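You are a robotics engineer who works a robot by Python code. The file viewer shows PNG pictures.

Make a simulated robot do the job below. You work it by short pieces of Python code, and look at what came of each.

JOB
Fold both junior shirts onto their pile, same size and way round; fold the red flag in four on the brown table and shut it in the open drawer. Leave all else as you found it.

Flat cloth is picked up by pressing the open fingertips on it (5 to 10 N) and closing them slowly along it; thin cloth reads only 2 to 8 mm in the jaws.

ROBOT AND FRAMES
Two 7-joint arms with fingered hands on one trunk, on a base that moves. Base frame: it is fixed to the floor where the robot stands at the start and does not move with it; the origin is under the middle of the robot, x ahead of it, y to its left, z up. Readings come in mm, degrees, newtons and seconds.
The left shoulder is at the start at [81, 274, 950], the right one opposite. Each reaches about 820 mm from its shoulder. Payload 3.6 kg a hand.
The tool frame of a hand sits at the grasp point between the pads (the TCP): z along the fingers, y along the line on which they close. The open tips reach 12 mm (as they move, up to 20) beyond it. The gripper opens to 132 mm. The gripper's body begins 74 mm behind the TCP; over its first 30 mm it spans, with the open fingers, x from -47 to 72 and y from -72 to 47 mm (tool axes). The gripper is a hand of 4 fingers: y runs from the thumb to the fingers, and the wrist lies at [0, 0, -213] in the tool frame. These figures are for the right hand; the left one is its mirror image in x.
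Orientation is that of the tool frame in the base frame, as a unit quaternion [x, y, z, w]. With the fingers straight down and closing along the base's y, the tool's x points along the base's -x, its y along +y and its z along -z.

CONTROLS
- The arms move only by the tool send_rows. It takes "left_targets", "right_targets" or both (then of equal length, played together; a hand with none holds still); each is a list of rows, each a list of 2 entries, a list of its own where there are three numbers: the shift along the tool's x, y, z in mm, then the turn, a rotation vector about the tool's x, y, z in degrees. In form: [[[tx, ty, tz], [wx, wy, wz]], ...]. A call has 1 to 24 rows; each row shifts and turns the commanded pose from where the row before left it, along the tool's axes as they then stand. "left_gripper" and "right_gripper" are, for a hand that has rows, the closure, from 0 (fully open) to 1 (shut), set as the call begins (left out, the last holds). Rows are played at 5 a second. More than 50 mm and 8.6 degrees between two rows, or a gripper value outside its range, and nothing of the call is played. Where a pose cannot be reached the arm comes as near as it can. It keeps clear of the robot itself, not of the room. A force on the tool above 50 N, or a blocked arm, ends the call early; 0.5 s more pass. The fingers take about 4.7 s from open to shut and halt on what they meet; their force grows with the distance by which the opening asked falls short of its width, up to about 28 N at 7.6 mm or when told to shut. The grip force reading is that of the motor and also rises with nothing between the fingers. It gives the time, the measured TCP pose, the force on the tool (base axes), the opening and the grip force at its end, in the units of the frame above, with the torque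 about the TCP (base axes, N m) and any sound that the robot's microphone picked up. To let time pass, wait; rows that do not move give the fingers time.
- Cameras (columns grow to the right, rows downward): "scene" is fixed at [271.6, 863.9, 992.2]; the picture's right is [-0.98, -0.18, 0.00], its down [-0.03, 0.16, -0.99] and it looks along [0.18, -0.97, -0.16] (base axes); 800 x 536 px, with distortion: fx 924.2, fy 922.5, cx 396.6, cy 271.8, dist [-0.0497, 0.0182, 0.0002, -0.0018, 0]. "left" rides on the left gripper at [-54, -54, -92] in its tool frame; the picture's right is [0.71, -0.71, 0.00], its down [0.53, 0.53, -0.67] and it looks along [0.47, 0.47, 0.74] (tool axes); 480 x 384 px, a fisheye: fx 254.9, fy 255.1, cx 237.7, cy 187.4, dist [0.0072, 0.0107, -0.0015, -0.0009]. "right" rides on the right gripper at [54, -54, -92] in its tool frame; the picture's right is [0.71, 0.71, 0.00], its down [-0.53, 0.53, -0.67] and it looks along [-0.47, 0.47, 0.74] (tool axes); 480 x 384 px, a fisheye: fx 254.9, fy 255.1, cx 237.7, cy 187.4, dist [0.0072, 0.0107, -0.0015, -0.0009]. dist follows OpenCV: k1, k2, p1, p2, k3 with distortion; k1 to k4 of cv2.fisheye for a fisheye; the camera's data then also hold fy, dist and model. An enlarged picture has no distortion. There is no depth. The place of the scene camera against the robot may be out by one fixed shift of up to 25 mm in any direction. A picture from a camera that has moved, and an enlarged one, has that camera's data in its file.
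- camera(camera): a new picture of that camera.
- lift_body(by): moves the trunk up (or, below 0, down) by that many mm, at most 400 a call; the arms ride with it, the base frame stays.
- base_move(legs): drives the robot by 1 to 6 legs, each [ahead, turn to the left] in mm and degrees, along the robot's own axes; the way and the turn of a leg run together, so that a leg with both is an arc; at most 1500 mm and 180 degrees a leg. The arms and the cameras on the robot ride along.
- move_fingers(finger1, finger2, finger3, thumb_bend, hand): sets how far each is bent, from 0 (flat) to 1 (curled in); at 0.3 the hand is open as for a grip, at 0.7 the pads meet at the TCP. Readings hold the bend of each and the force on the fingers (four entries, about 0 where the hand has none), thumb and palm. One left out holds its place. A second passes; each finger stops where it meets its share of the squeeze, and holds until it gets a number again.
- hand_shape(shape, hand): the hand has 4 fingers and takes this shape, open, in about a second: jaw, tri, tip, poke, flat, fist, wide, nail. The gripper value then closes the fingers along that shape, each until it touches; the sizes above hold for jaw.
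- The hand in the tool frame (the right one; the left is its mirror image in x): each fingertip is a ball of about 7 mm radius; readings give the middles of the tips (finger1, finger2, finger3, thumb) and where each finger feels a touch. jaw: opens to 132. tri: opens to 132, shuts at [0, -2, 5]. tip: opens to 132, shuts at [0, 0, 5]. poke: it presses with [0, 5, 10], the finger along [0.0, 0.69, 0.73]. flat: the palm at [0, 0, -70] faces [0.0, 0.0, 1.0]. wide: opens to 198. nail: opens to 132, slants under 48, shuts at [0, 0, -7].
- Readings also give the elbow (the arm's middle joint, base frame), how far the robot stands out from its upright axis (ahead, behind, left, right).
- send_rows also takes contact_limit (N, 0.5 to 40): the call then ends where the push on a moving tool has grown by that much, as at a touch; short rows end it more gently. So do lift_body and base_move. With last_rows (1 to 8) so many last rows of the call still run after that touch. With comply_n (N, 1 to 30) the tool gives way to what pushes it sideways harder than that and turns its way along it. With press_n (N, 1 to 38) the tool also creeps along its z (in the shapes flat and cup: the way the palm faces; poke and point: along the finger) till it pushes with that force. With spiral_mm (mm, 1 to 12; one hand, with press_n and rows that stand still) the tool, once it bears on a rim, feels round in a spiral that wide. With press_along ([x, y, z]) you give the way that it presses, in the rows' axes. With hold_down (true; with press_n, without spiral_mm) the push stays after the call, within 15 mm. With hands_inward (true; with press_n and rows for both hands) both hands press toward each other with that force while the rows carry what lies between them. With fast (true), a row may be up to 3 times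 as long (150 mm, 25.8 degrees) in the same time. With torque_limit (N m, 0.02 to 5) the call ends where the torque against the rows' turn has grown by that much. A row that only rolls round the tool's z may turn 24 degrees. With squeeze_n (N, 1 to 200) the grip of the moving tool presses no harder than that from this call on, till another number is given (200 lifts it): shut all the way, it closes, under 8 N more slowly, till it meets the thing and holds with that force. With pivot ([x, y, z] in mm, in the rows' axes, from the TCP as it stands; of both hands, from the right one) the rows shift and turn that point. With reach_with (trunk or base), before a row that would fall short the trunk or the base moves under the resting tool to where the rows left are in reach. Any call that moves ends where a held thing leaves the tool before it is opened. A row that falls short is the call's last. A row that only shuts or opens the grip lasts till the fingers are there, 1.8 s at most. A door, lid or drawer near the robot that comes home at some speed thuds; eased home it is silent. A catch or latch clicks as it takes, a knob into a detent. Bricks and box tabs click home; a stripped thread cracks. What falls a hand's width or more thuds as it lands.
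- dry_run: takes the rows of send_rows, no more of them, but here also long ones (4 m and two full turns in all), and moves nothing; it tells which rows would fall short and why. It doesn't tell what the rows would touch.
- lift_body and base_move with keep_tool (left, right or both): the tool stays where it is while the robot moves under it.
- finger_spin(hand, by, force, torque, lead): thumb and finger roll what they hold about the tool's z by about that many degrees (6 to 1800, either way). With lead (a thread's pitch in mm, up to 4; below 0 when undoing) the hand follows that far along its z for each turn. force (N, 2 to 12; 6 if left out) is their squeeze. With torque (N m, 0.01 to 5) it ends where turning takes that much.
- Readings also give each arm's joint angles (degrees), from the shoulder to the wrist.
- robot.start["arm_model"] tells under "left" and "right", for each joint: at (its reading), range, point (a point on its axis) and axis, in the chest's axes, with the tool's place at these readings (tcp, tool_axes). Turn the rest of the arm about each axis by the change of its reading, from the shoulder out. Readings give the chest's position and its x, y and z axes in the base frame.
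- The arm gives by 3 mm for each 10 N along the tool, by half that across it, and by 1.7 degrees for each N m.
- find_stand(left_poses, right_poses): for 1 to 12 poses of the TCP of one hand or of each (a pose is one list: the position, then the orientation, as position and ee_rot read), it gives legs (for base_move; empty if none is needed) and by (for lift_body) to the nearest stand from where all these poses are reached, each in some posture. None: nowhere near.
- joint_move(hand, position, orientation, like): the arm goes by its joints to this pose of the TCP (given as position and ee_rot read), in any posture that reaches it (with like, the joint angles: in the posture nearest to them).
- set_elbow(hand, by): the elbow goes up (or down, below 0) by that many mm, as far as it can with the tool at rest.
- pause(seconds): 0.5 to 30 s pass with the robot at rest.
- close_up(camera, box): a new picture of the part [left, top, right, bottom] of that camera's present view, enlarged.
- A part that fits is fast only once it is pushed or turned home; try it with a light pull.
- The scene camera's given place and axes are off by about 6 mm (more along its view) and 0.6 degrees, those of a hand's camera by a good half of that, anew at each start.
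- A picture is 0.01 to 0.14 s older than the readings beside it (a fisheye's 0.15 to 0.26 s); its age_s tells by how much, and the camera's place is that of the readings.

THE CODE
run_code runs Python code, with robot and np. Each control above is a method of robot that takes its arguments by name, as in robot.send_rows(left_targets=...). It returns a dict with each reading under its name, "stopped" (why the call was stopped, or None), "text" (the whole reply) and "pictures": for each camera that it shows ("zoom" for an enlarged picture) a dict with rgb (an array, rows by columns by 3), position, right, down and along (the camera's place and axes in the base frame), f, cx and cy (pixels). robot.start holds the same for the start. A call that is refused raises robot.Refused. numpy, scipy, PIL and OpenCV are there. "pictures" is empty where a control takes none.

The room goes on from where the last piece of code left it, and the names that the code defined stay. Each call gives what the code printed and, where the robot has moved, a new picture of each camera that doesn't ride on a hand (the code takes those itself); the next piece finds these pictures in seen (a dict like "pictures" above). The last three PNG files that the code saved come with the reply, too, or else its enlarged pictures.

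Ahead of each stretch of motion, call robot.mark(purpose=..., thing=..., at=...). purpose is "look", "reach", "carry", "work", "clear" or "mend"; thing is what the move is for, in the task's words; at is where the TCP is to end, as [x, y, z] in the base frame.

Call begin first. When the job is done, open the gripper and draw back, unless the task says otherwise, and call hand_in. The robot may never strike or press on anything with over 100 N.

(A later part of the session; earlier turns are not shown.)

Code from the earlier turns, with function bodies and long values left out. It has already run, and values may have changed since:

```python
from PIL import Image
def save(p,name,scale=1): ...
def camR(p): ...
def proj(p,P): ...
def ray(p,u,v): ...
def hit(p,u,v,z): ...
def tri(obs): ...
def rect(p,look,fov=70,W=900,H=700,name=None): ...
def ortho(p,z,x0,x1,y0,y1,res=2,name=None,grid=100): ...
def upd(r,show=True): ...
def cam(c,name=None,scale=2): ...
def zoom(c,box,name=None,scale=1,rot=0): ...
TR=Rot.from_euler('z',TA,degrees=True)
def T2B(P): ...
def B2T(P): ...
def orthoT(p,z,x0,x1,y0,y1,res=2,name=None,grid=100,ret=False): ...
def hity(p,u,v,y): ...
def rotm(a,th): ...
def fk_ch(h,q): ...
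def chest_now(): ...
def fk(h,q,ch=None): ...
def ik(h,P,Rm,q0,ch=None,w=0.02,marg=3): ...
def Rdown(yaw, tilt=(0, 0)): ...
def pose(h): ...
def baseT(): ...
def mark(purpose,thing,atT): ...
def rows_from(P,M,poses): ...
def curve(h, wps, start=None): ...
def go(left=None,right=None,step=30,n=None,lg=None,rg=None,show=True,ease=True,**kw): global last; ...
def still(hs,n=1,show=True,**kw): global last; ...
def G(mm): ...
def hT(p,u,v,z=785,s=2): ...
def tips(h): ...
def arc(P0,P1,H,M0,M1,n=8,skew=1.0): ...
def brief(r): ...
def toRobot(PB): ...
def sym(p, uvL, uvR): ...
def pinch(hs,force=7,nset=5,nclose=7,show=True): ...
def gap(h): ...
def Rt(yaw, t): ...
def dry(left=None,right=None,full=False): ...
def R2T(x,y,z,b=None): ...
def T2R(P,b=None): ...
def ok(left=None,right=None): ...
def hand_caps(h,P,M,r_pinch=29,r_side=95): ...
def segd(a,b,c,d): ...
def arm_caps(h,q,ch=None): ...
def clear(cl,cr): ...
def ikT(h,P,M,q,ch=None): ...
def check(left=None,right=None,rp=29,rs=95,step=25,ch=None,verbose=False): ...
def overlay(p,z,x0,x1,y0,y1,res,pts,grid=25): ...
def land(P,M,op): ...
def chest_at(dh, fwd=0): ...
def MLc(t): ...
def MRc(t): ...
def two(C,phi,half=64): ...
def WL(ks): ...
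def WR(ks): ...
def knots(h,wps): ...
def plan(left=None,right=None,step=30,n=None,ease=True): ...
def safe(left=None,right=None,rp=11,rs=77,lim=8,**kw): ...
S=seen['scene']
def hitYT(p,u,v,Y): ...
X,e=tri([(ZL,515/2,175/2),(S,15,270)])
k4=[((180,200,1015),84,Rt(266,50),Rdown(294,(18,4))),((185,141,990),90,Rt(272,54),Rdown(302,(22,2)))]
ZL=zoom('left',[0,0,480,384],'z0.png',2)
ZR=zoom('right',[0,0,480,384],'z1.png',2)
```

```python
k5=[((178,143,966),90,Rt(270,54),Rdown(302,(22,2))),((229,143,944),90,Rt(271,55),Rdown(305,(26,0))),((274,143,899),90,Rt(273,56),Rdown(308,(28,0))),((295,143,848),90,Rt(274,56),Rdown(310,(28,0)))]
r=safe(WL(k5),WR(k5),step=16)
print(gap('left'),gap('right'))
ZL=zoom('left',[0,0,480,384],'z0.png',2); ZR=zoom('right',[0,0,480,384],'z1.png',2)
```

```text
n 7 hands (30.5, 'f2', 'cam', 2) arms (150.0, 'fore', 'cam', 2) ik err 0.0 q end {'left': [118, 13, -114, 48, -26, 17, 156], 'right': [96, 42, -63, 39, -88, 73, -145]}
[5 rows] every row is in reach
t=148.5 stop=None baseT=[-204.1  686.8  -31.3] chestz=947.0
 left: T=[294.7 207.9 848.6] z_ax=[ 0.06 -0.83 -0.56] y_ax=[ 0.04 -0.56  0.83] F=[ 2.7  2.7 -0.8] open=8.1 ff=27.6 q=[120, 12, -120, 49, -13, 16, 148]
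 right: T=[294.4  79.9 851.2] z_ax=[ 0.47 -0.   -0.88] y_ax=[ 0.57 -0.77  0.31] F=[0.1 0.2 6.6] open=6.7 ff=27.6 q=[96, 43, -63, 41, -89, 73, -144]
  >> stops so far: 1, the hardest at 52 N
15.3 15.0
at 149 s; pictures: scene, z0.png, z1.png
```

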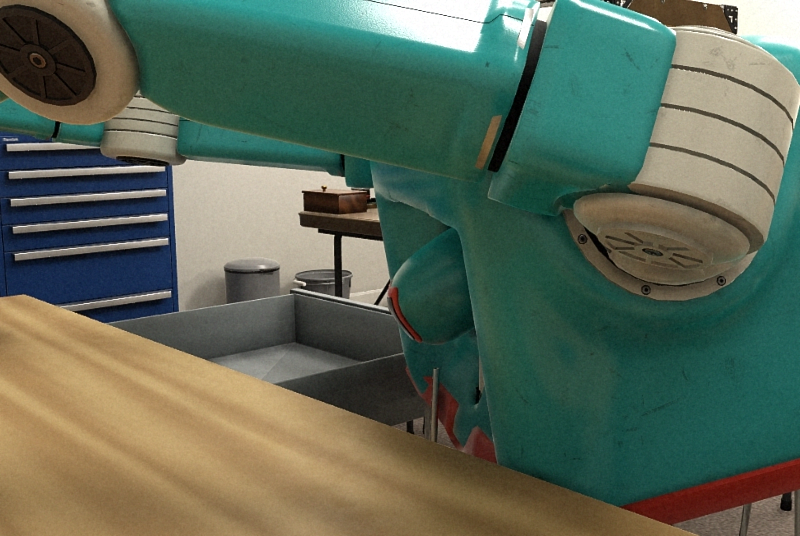

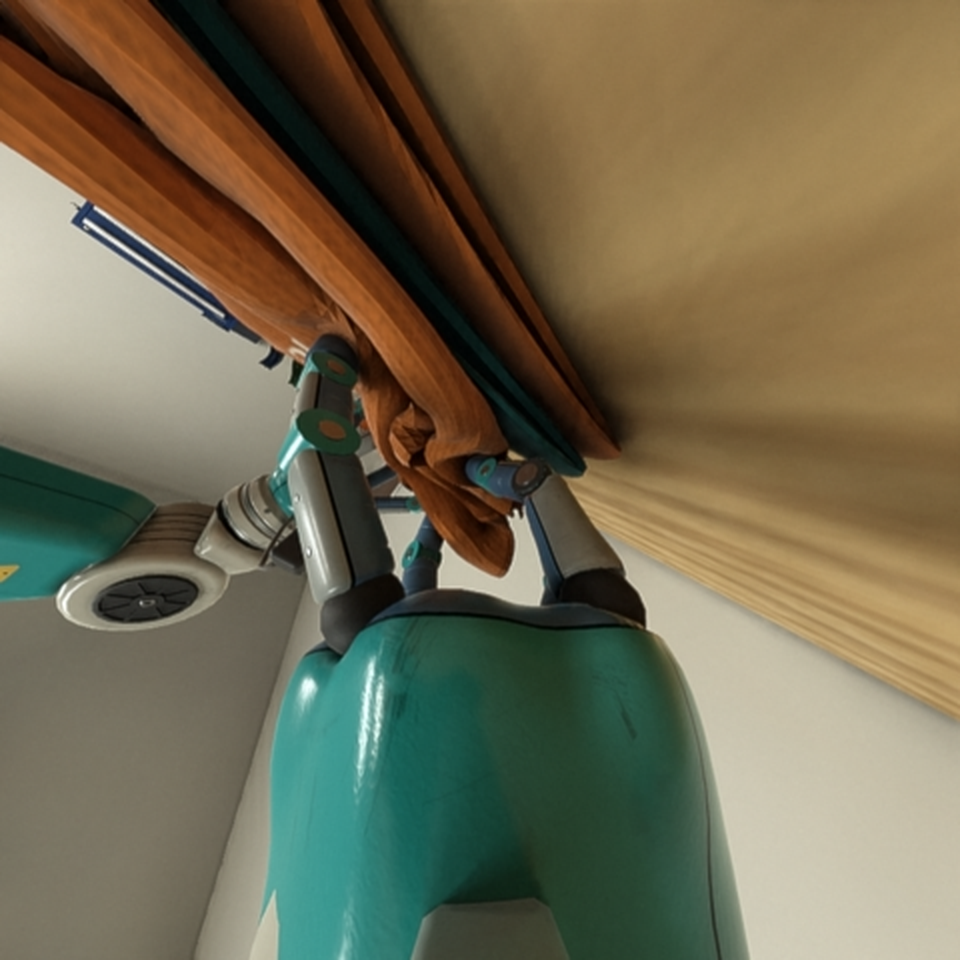

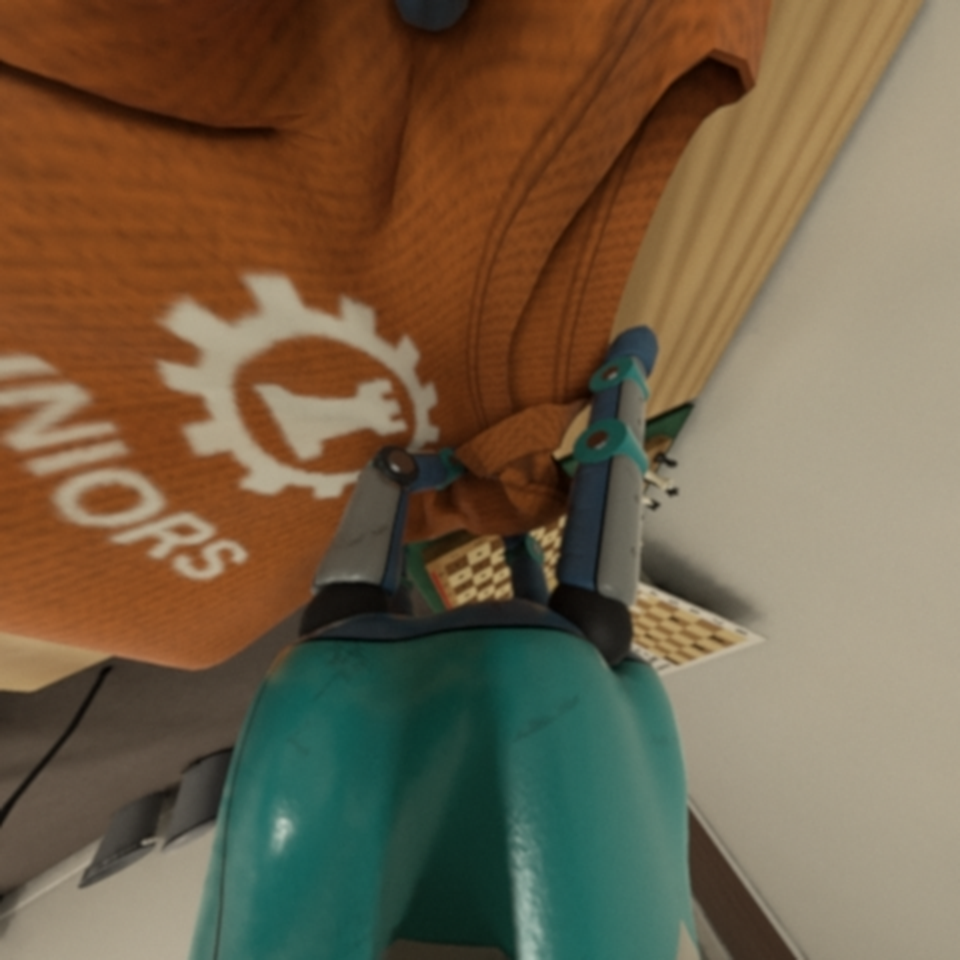

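```python
PL,ML=pose('left');PR,MR=pose('right')
wl=[(PL+[0,12,6],ML)]; wr=[(PR+[0,-10,3],MR)]
wl2=[(PL+[0,45,8],ML),(PL+[-15,80,25],Rt(270,50)),([230,330,930],Rt(262,40))]
wr2=[(PR+[0,-42,5],Rdown(310,(28,-6))),(PR+[-8,-58,30],Rdown(308,(28,-8))),([215,30,950],Rdown(300,(15,-4)))]
c=check(left=wl+wl2,right=wr+wr2,rp=25,rs=95); r=dry(left=wl+wl2,right=wr+wr2)
if c>8 and r['text'].startswith('every'):
    mark('clear','orange junior shirt',[230,330,930])
    go(left=wl,right=wr,n=6,lg=G(36),rg=G(36),ease=False,show=False)
    r=go(left=wl2,right=wr2,step=16)
    ZL=zoom('left',[0,0,480,384],'z0.png',2); ZR=zoom('right',[0,0,480,384],'z1.png',2)
```

```text
n 8 hands (48.8, 'f2', 'cam', 0) arms (168.2, 'f2', 'fore', 0) ik err 2.9 q end {'left': [141, 30, -123, 79, -14, 32, 149], 'right': [112, 38, -69, 11, -91, 94, -153]}
[5 rows] right hand would fall short: row 3 (row 3: the arm is stretched; short by 19.0 mm and 3.0 degrees; the last pose is in reach with the trunk moved by 50.0 mm; with reach_with the robot looks for a place from which the rows are in reach)
at 149 s; pictures: scene
```

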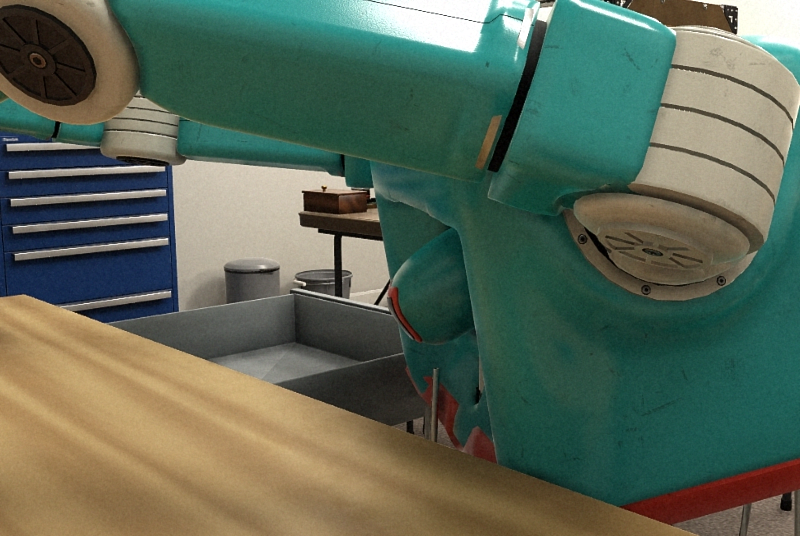

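```python
wr2=[(PR+[0,-42,5],Rdown(310,(29,-8))),(PR+[-8,-56,45],Rdown(308,(31,-13))),([215,80,965],Rdown(295,(20,-8)))]
c=check(left=wl+wl2,right=wr+wr2,rp=25,rs=95); r=dry(left=wl+wl2,right=wr+wr2)
if c>8 and r['text'].startswith('every'):
    mark('clear','orange junior shirt',[230,330,930])
    go(left=wl,right=wr,n=6,lg=G(36),rg=G(36),ease=False,show=False)
    r=go(left=wl2,right=wr2,step=16)
    ZL=zoom('left',[0,0,480,384],'z0.png',2); ZR=zoom('right',[0,0,480,384],'z1.png',2)
```

```text
n 9 hands (47.7, 'f2', 'cam', 0) arms (167.2, 'f2', 'fore', 0) ik err 0.0 q end {'left': [141, 30, -123, 79, -14, 32, 149], 'right': [107, 55, -66, 56, -91, 90, -120]}
[5 rows] every row is in reach
t=154.1 stop=None baseT=[-204.1  686.8  -31.3] chestz=946.0
 left: T=[230.5 329.7 930. ] z_ax=[-0.09 -0.64 -0.77] y_ax=[-0.11 -0.76  0.64] F=[ 1.8  2.5 -1.9] open=35.1 ff=0.1 q=[142, 30, -122, 79, -14, 32, 150]
 right: T=[215.   79.9 963.4] z_ax=[ 0.34 -0.14 -0.93] y_ax=[ 0.38 -0.89  0.27] F=[-0.1 -0.1 -0.2] open=37.1 ff=0.1 q=[107, 55, -66, 56, -91, 90, -120]
  >> stops so far: 1, the hardest at 52 N
at 154 s; pictures: scene, z0.png, z1.png
```

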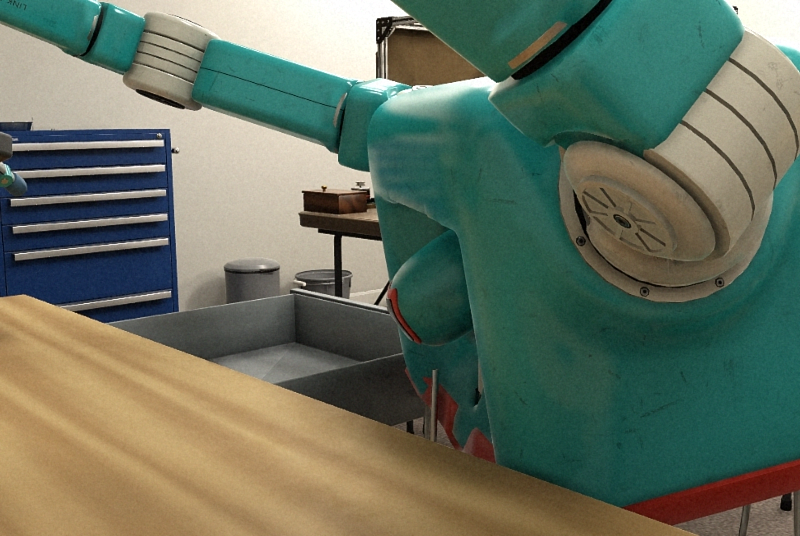

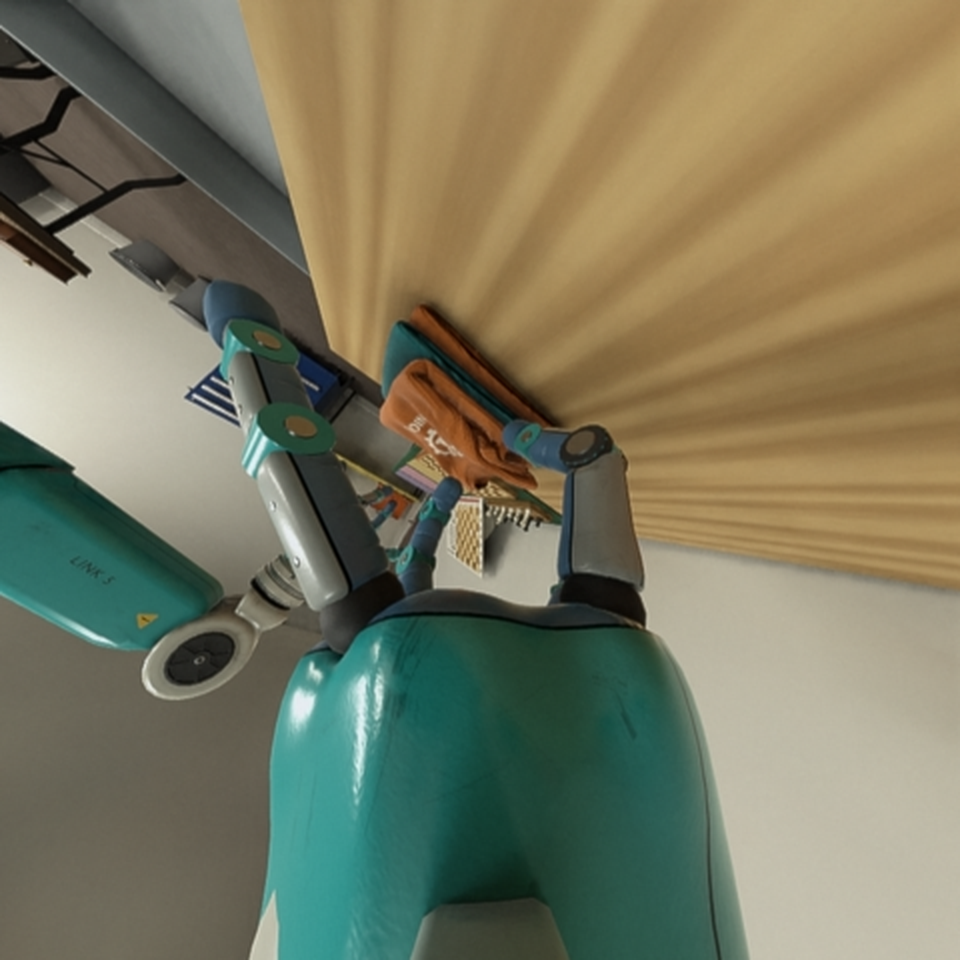

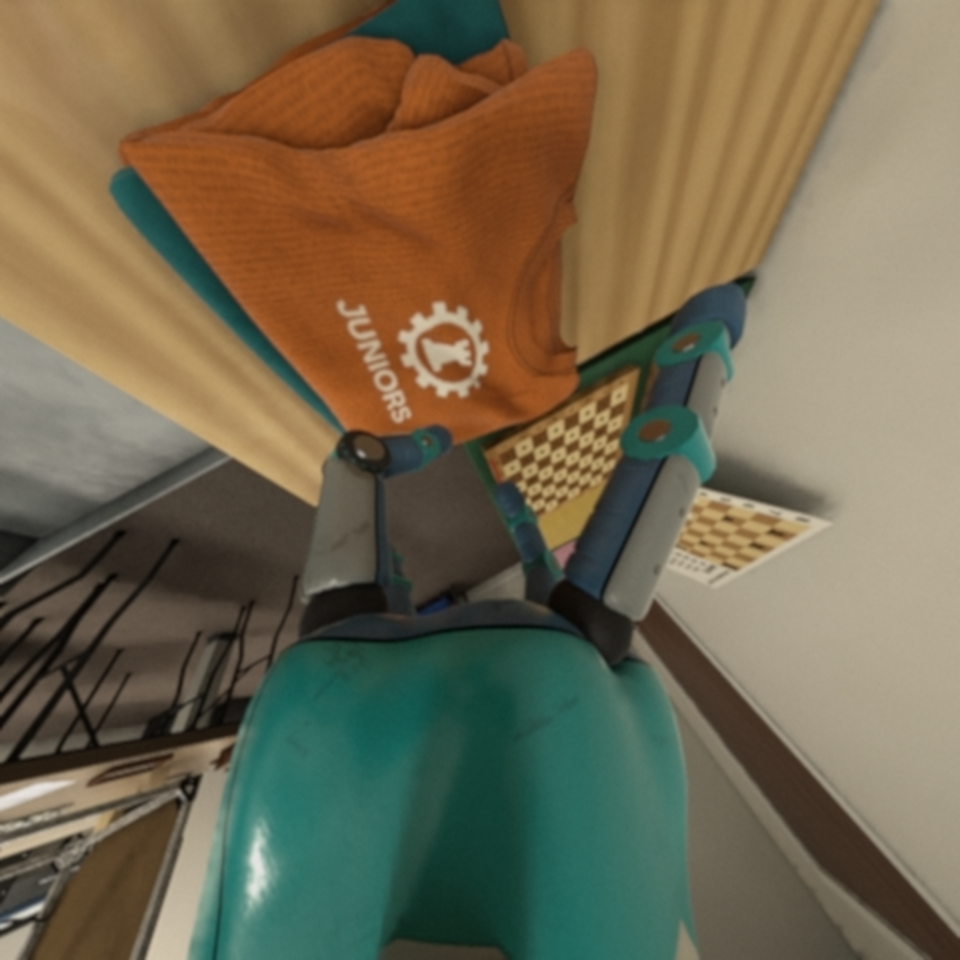

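```python
Zl=zoom('left',[130,60,300,230],'z0.png',2)
R28=cam('right')
a=orthoT(ZR,850,50,420,-30,300,0.5,None,50); b=orthoT(Zl,850,50,420,-30,300,0.5,None,50); Image.fromarray(np.hstack([a,b])).save('o0.png')
X,e=tri([(ZR,593/2,55/2),(ZL,535/2,485/2)]); print('far-left top',B2T(X),e)
X,e=tri([(ZR,122/2,148/2),(ZL,410/2,362/2)]); print('near-left',B2T(X),e)
X,e=tri([(ZR,112/2,180/2),(ZL,397/2,322/2)]); print('teal near-left',B2T(X),e)
```

```text
far-left top [362.95 193.58 856.03] [1.5275905683364486, 1.5275905683365176]
near-left [152.79 226.4  846.99] [3.2572078934591215, 3.2572078934592854]
teal near-left [128.51 228.52 823.6 ] [0.007096397129818937, 0.007096397129860813]
at 154 s; pictures: z0.png, o0.png
```

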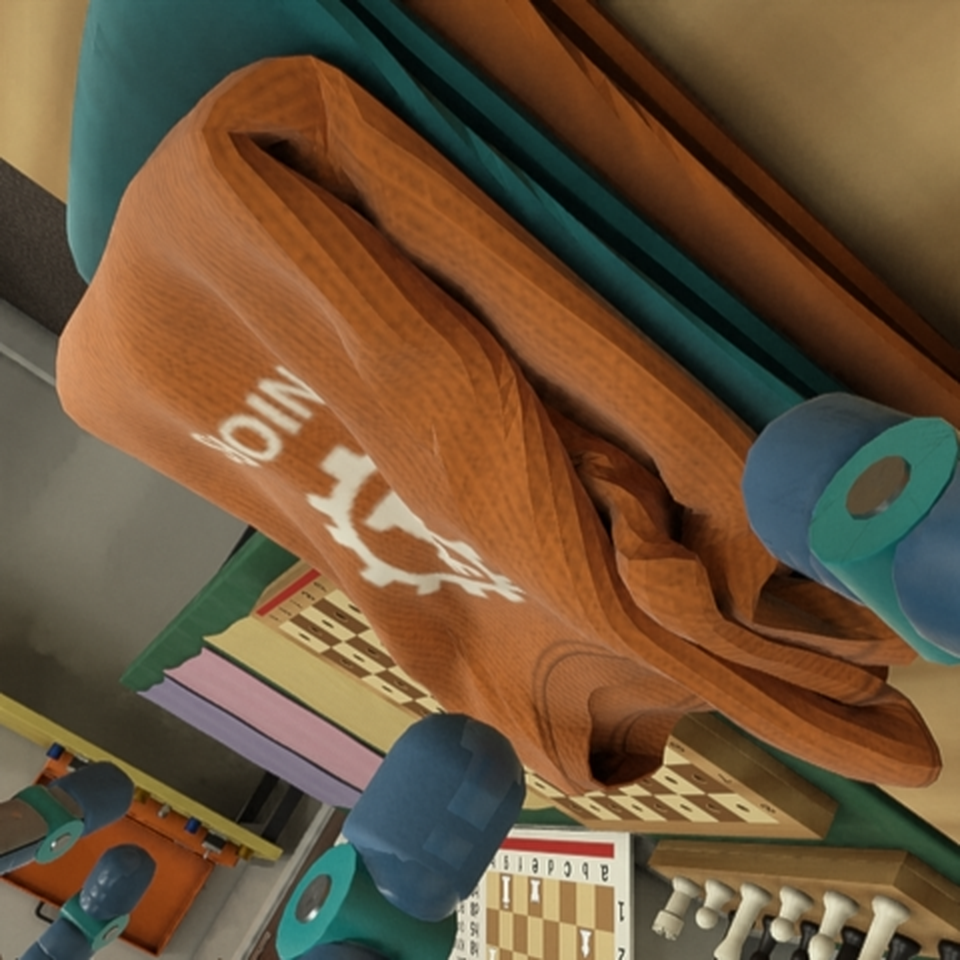

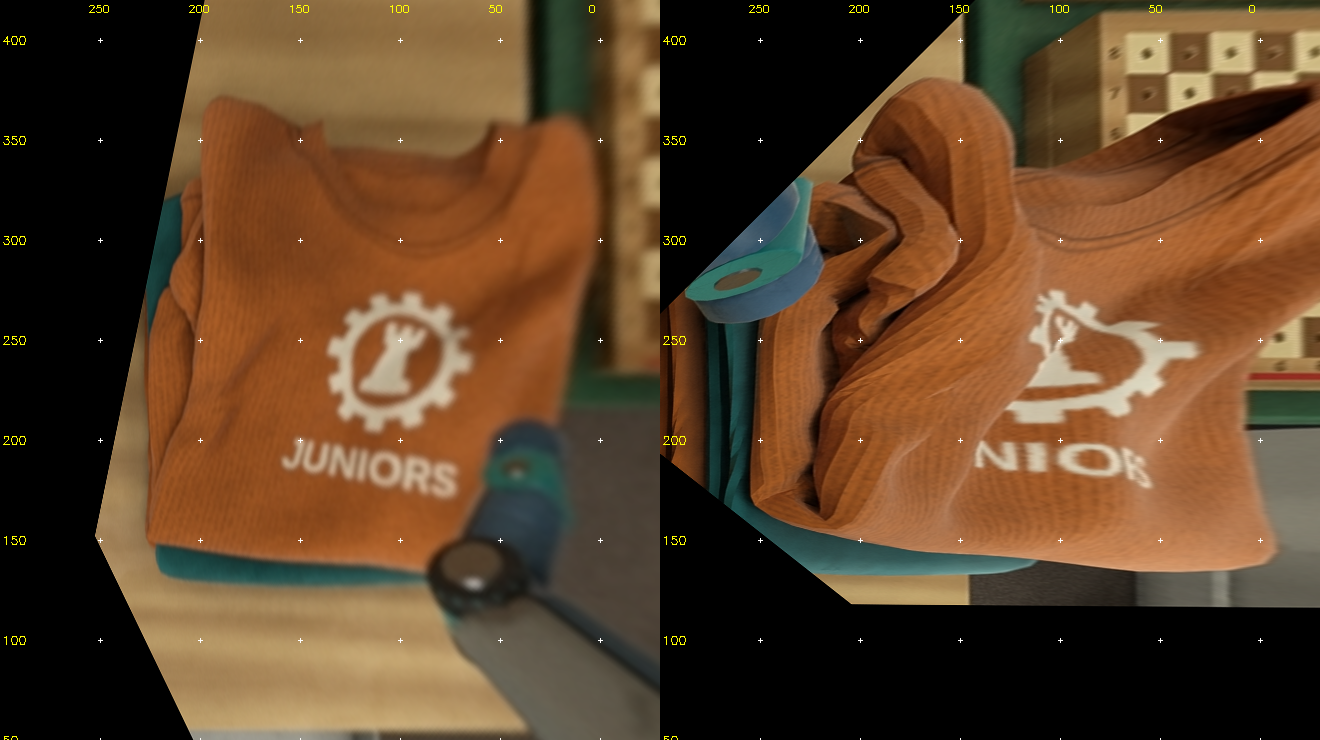

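```python
MD=Rdown(335,(17,-8))
def tcp_for(tip,M,finger='thumb',op=36):
    r=op/2+7; return np.array(tip,float)-M@np.array([0,-r if finger=='thumb' else r,5])
A=tcp_for([305,160,841],MD); B=tcp_for([297,200,841],MD)
wr=[(A+[-10,-10,60],MD),(A,MD)]; wr2=[(B,MD)]
c=check(right=wr+wr2,rp=25,rs=95); r=dry(right=wr+wr2)
if c>8 and r['text'].startswith('every'):
    mark('mend','orange junior shirt, square on the pile',B)
    go(right=wr,step=18)
    print(B2T(tips('right')))
    r=go(right=wr2,step=8)
    Zl=zoom('left',[130,60,300,230],'z0.png',2); ZR=zoom('right',[0,0,480,384],'z1.png',2)
```

```text
n 13 hands (0.9, 'f2', 'cam', 12) arms (56.6, 'f2', 'fore', 12) ik err 0.7 q end {'left': [142, 30, -122, 79, -14, 32, 150], 'right': [104, 32, -72, 45, -95, 82, -151]}
[9 rows] every row is in reach
at 154 s; pictures: scene
```

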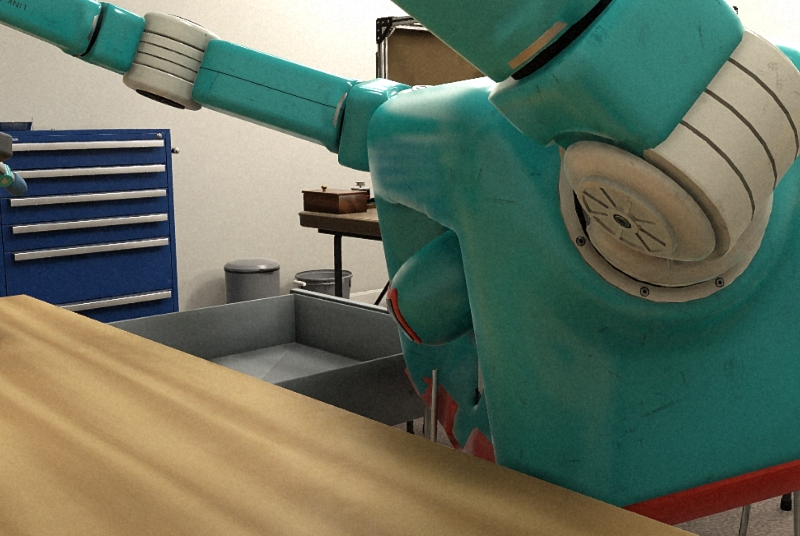

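```python
wl=[([250,400,945],Rt(258,36)),([265,450,950],Rt(255,32))]
c=check(left=wl+[wl[-1]],right=wr+wr2,rp=25,rs=95); r=dry(left=wl+[wl[-1]],right=wr+wr2)
if c>8 and r['text'].startswith('every'):
    mark('mend','orange junior shirt, square on the pile',B)
    go(left=wl,right=wr,step=18)
    print(B2T(tips('right')))
    r=go(right=wr2,step=8)
    Zl=zoom('left',[150,100,300,250],'z0.png',2); ZR=zoom('right',[0,0,480,384],'z1.png',2)
```

```text
n 13 hands (89.3, 'f2', 'cam', 4) arms (154.2, 'f2', 'fore', 7) ik err 0.7 q end {'left': [146, 48, -125, 90, -18, 45, 140], 'right': [104, 32, -72, 45, -95, 82, -151]}
[9 rows] every row is in reach
t=157.5 stop=None baseT=[-204.1  686.8  -31.3] chestz=946.8
 left: T=[265.2 450.  949.5] z_ax=[-0.14 -0.52 -0.84] y_ax=[-0.22 -0.81  0.54] F=[ 1.3  1.6 -1.7] open=35.1 ff=0.0 q=[146, 48, -125, 91, -18, 45, 140]
 right: T=[325.  151.8 854.7] z_ax=[ 0.29 -0.13 -0.95] y_ax=[ 0.86 -0.4   0.32] F=[-0.  -0.1  1. ] open=37.1 ff=0.1 q=[107, 27, -78, 27, -88, 79, -164]
  >> stops so far: 1, the hardest at 52 N
[[363.07 240.19 863.84]
 [347.92 141.66 857.42]
 [284.49  69.62 859.45]
 [306.12 160.67 842.43]]
t=159.0 stop=None baseT=[-204.1  686.8  -31.3] chestz=946.8
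 left: T=[265.3 449.6 949.4] z_ax=[-0.14 -0.52 -0.84] y_ax=[-0.22 -0.82  0.54] F=[ 1.2  1.6 -1.7] open=35.1 ff=0.0 q=[146, 48, -125, 90, -18, 45, 141]
 right: T=[317.4 190.8 854. ] z_ax=[ 0.29 -0.14 -0.95] y_ax=[ 0.86 -0.4   0.32] F=[ 0.5 -1.9  1.3] open=36.5 ff=0.1 q=[107, 33, -78, 45, -89, 79, -150]
  >> stops so far: 1, the hardest at 52 N
at 159 s; pictures: scene, z0.png, z1.png
```

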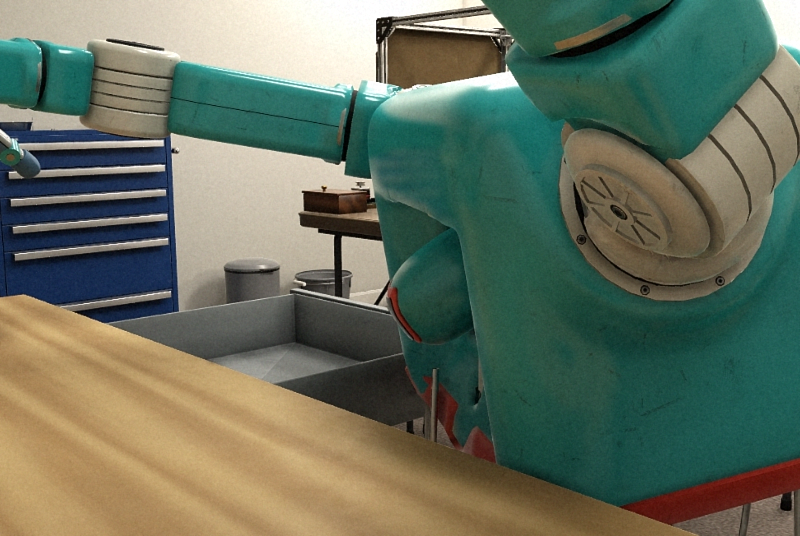

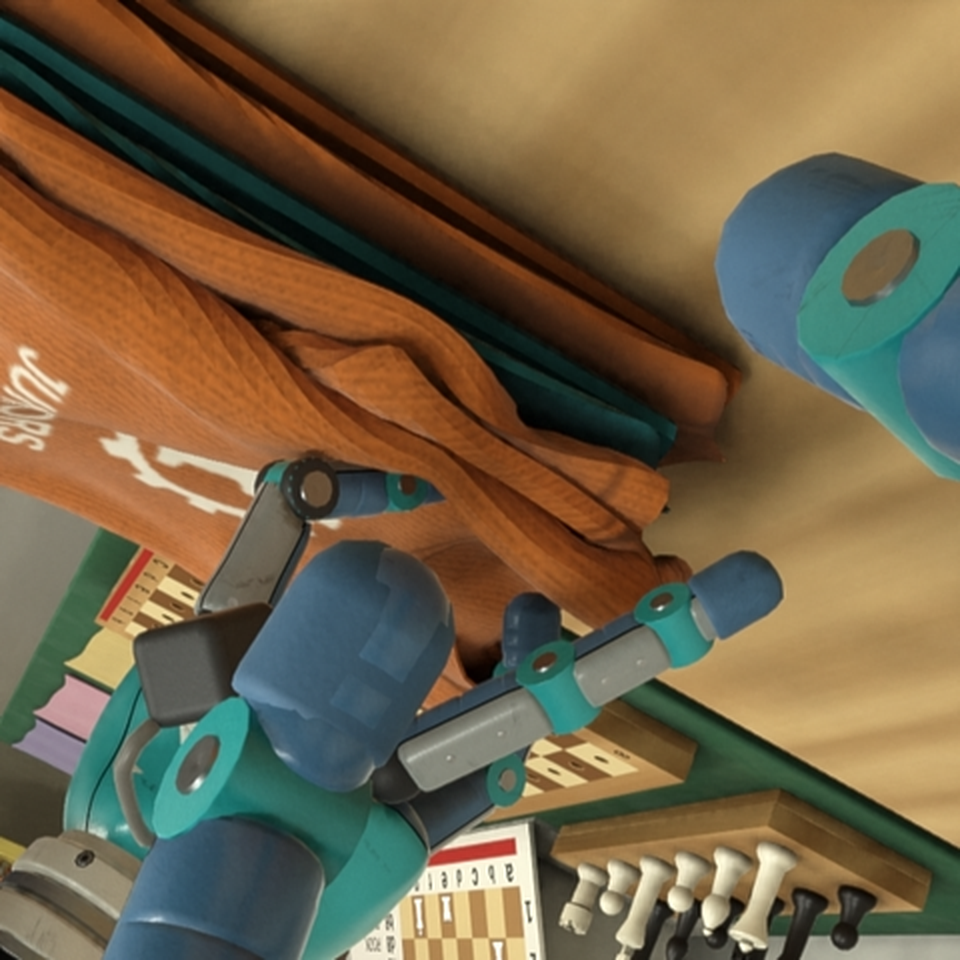

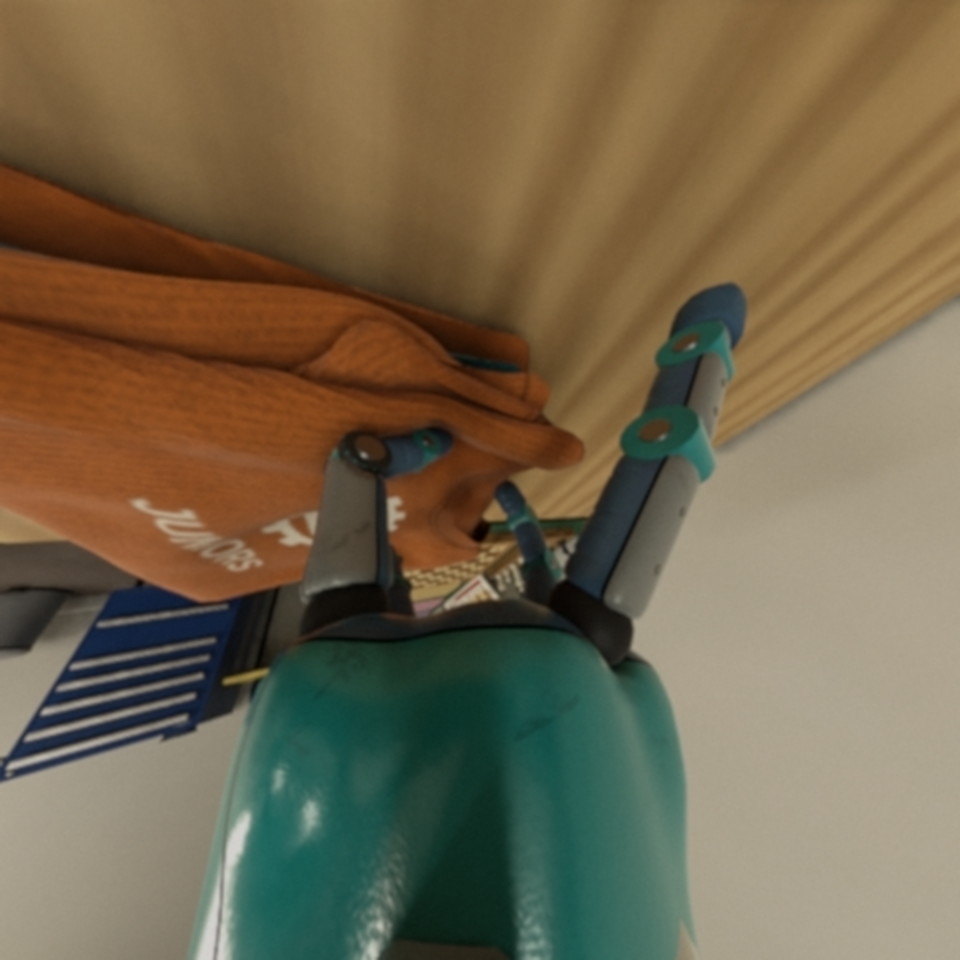

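```python
PR,MR=pose('right')
wr=[(PR+[-4,0,40],MR),([225,170,985],Rdown(275,(12,0)))]
mark('clear','orange junior shirt',[225,170,985])
r=safe(None,wr,rp=25,rs=95,step=28)
ZR=zoom('right',[0,0,480,384],'z1.png',2); R29=cam('right')
a=orthoT(ZR,848,50,420,-30,300,0.5,None,50); b=orthoT(ZR,822,50,420,-30,300,0.5,None,50); Image.fromarray(np.hstack([a,b])).save('o0.png')
```

```text
n 12 hands (99.0, 'f2', 'cam', 2) arms (162.8, 'f2', 'fore', 0) ik err 0.0 q end {'left': [146, 48, -125, 90, -18, 45, 141], 'right': [116, 47, -74, 50, -78, 98, -95]}
[10 rows] every row is in reach
t=162.5 stop=None baseT=[-204.1  686.8  -31.3] chestz=946.8
 left: T=[264.8 450.2 949.6] z_ax=[-0.14 -0.52 -0.84] y_ax=[-0.22 -0.82  0.54] F=[ 1.2  1.8 -1.7] open=35.1 ff=0.0 q=[146, 48, -125, 91, -18, 45, 141]
 right: T=[224.7 169.5 984. ] z_ax=[ 0.21  0.   -0.98] y_ax=[ 0.08 -1.    0.02] F=[ 0.1  0.2 -0.4] open=37.1 ff=0.1 q=[116, 47, -73, 51, -78, 98, -95]
  >> stops so far: 1, the hardest at 52 N
at 163 s; pictures: scene, z1.png, o0.png
```

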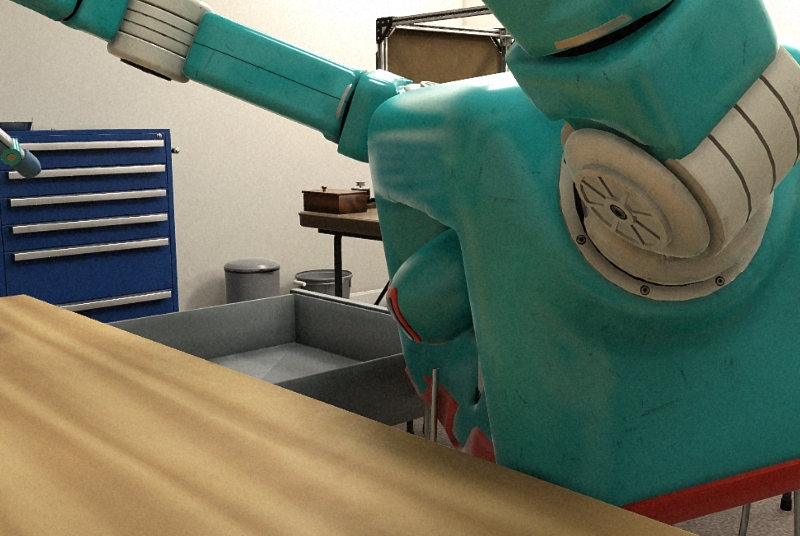

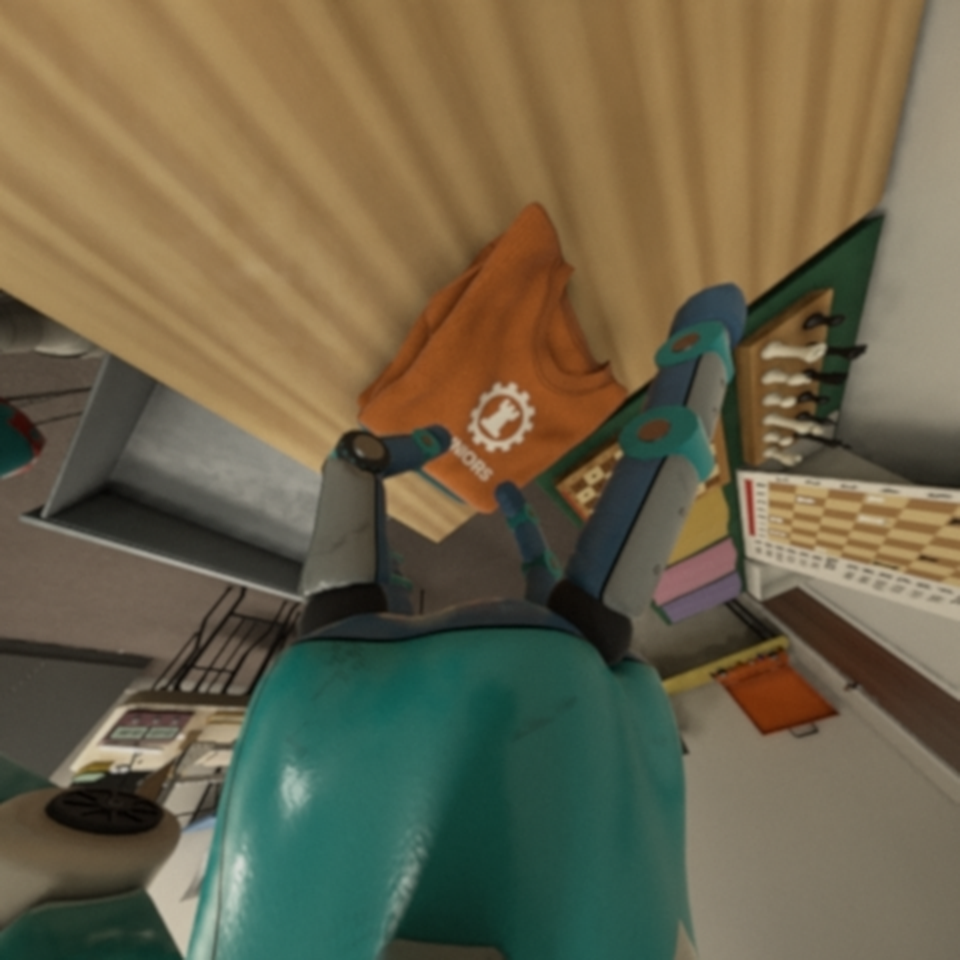

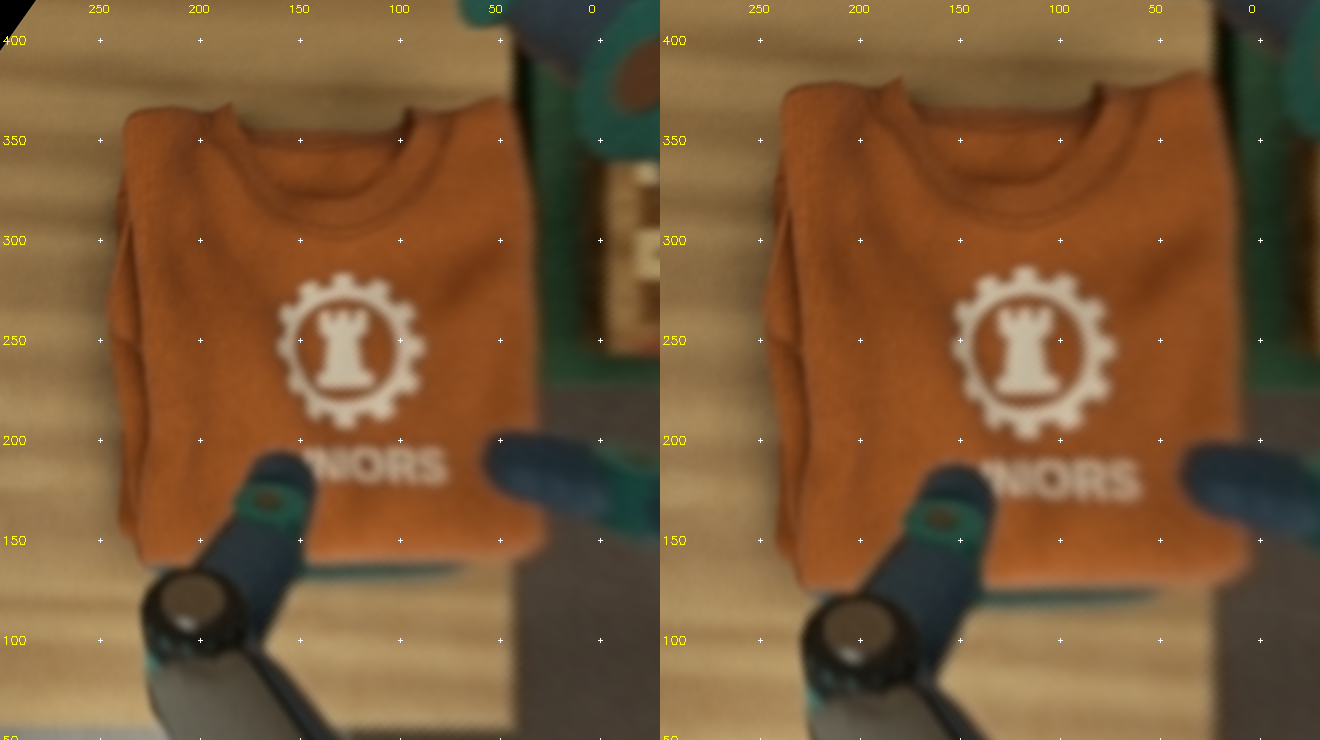

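```python
mark('reach','teal junior shirt',[170,1000,950])
upd(robot.base_move(legs=[[-85,6],[0,44]]))
PL,ML=pose('left');PR,MR=pose('right')
wl=[([200,900,975],Rdown(200,(8,0))),([170,960,975],Rdown(130,(5,5))),([170,1010,970],Rdown(70,(5,5)))]
wr=[([330,640,990],Rdown(255,(8,0))),([260,640,990],Rdown(185,(8,0))),([220,680,985],Rdown(125,(8,3)))]
r=safe(wl,wr,rp=30,rs=95,step=42)
ZL=zoom('left',[0,0,480,384],'z0.png',2); ZR=zoom('right',[0,0,480,384],'z1.png',2)
```

```text
t=166.2 stop=None baseT=[-273.1  683.9   17.6] chestz=946.5
 left: T=[215.5 881.5 949.3] z_ax=[ 0.3  -0.45 -0.84] y_ax=[ 0.47 -0.7   0.54] F=[-0.5  2.3 -1.6] open=35.1 ff=0.1 q=[146, 48, -125, 91, -19, 45, 140]
 right: T=[399.8 666.2 984. ] z_ax=[ 0.13  0.16 -0.98] y_ax=[ 0.81 -0.59  0.01] F=[ 0.3 -0.  -0.4] open=37.1 ff=0.1 q=[116, 47, -73, 50, -78, 98, -94]
  >> stops so far: 1, the hardest at 52 N
n 40 hands (110.0, 'sideA', 'sideB', 20) arms (202.1, 'fore', 'fore', 19) ik err 0.0 q end {'left': [129, 55, -93, 85, -64, 93, -73], 'right': [133, 59, -89, 97, -61, 90, 137]}
[24 rows] every row is in reach
t=174.2 stop=None baseT=[-273.1  683.9   17.6] chestz=946.8
 left: T=[ 169.7 1010.1  970.3] z_ax=[ 0.08  0.09 -0.99] y_ax=[0.34 0.94 0.11] F=[-0.2  0.5  0.1] open=35.1 ff=0.0 q=[128, 55, -91, 85, -64, 94, -73]
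 right: T=[219.5 680.3 985.6] z_ax=[ 0.15  0.05 -0.99] y_ax=[-0.57  0.82 -0.04] F=[ 0.   0.1 -0.3] open=37.1 ff=0.0 q=[132, 59, -88, 97, -62, 90, 137]
  >> stops so far: 1, the hardest at 52 N
at 174 s; pictures: scene, z0.png, z1.png
```

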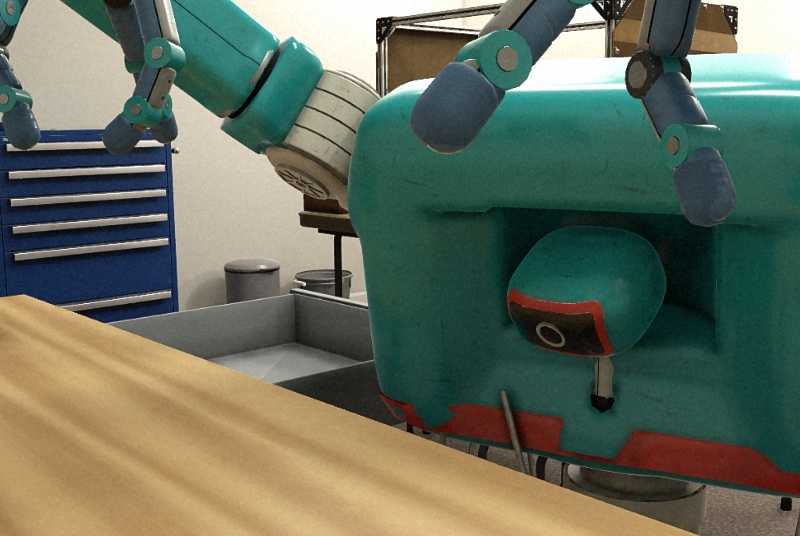

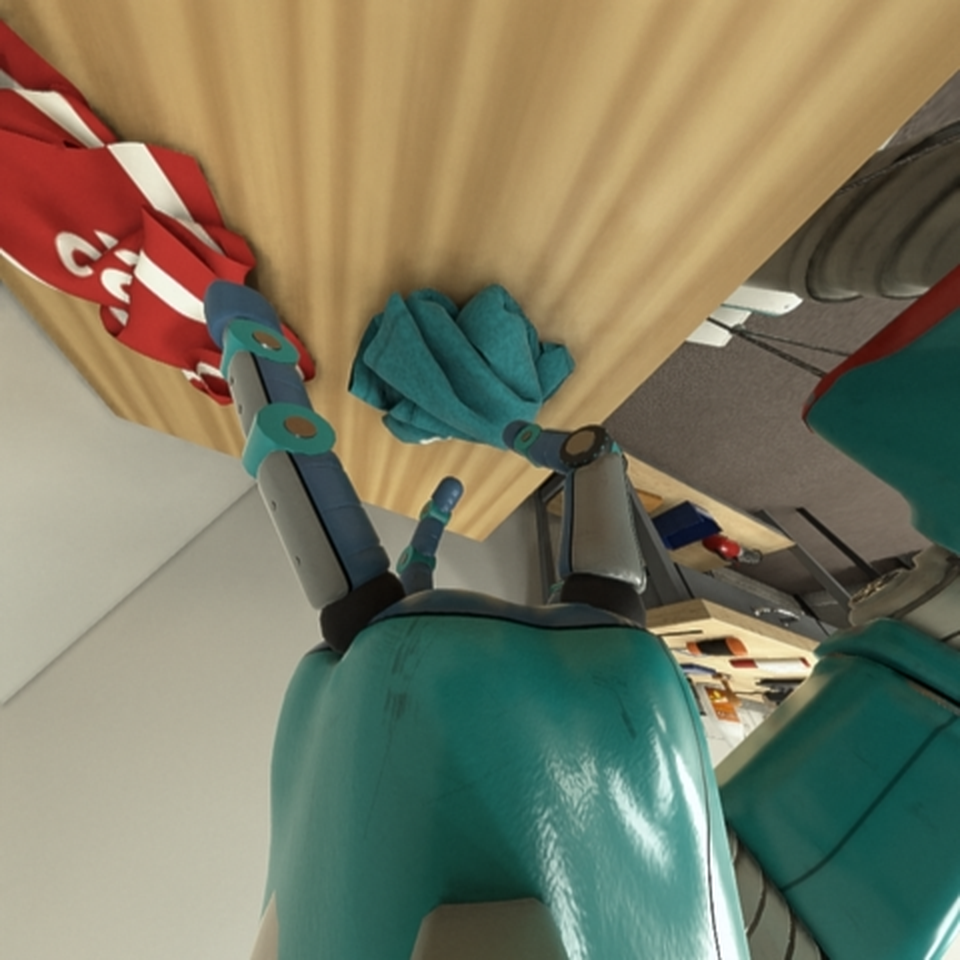

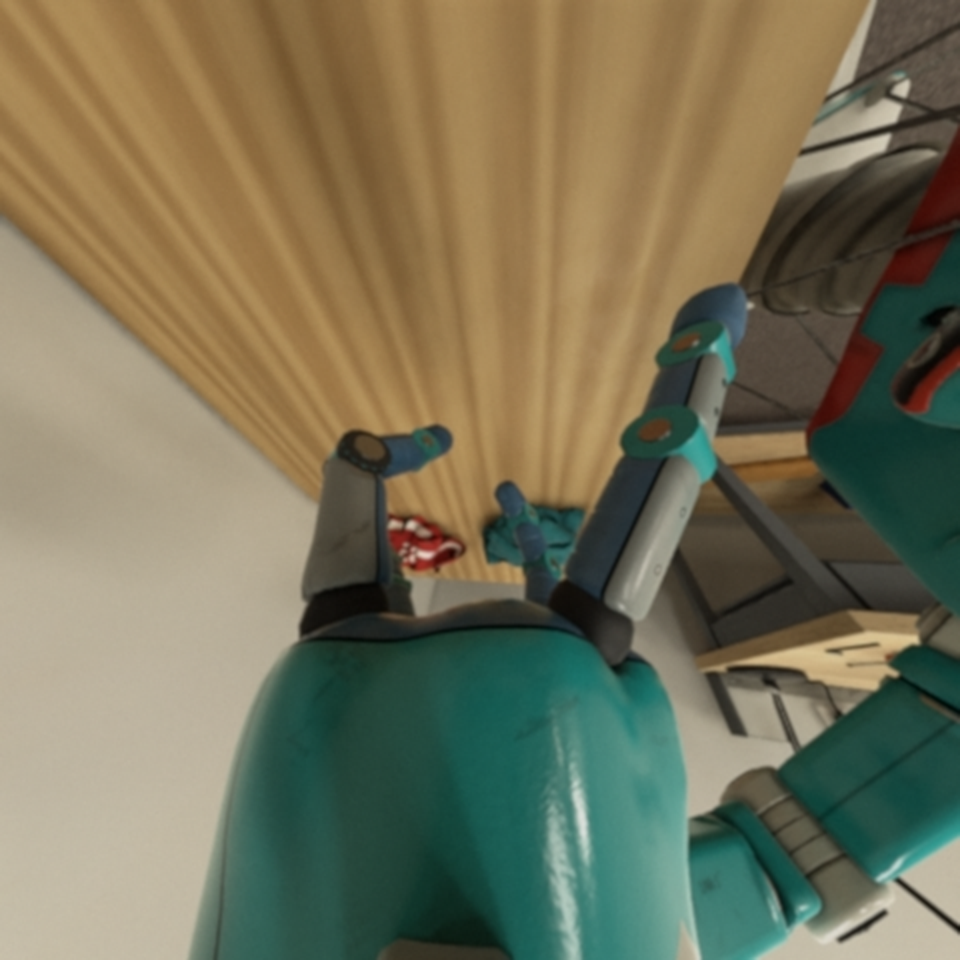

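```python
def bright(p,g=1.5):
    q=dict(p); q['rgb']=(255*np.clip(p['rgb']/255.*g,0,1)).astype(np.uint8); return q
Zh1=zoom('left',[125,25,325,200]); save(bright(Zh1),'z0.png',2)
Zh2=zoom('right',[240,215,330,285]); save(bright(Zh2),'z1.png',2)
orthoT(bright(Zh1),830,50,350,900,1200,0.33,'o0.png',50)
```

```text
at 174 s; pictures: z0.png, z1.png, o0.png
```

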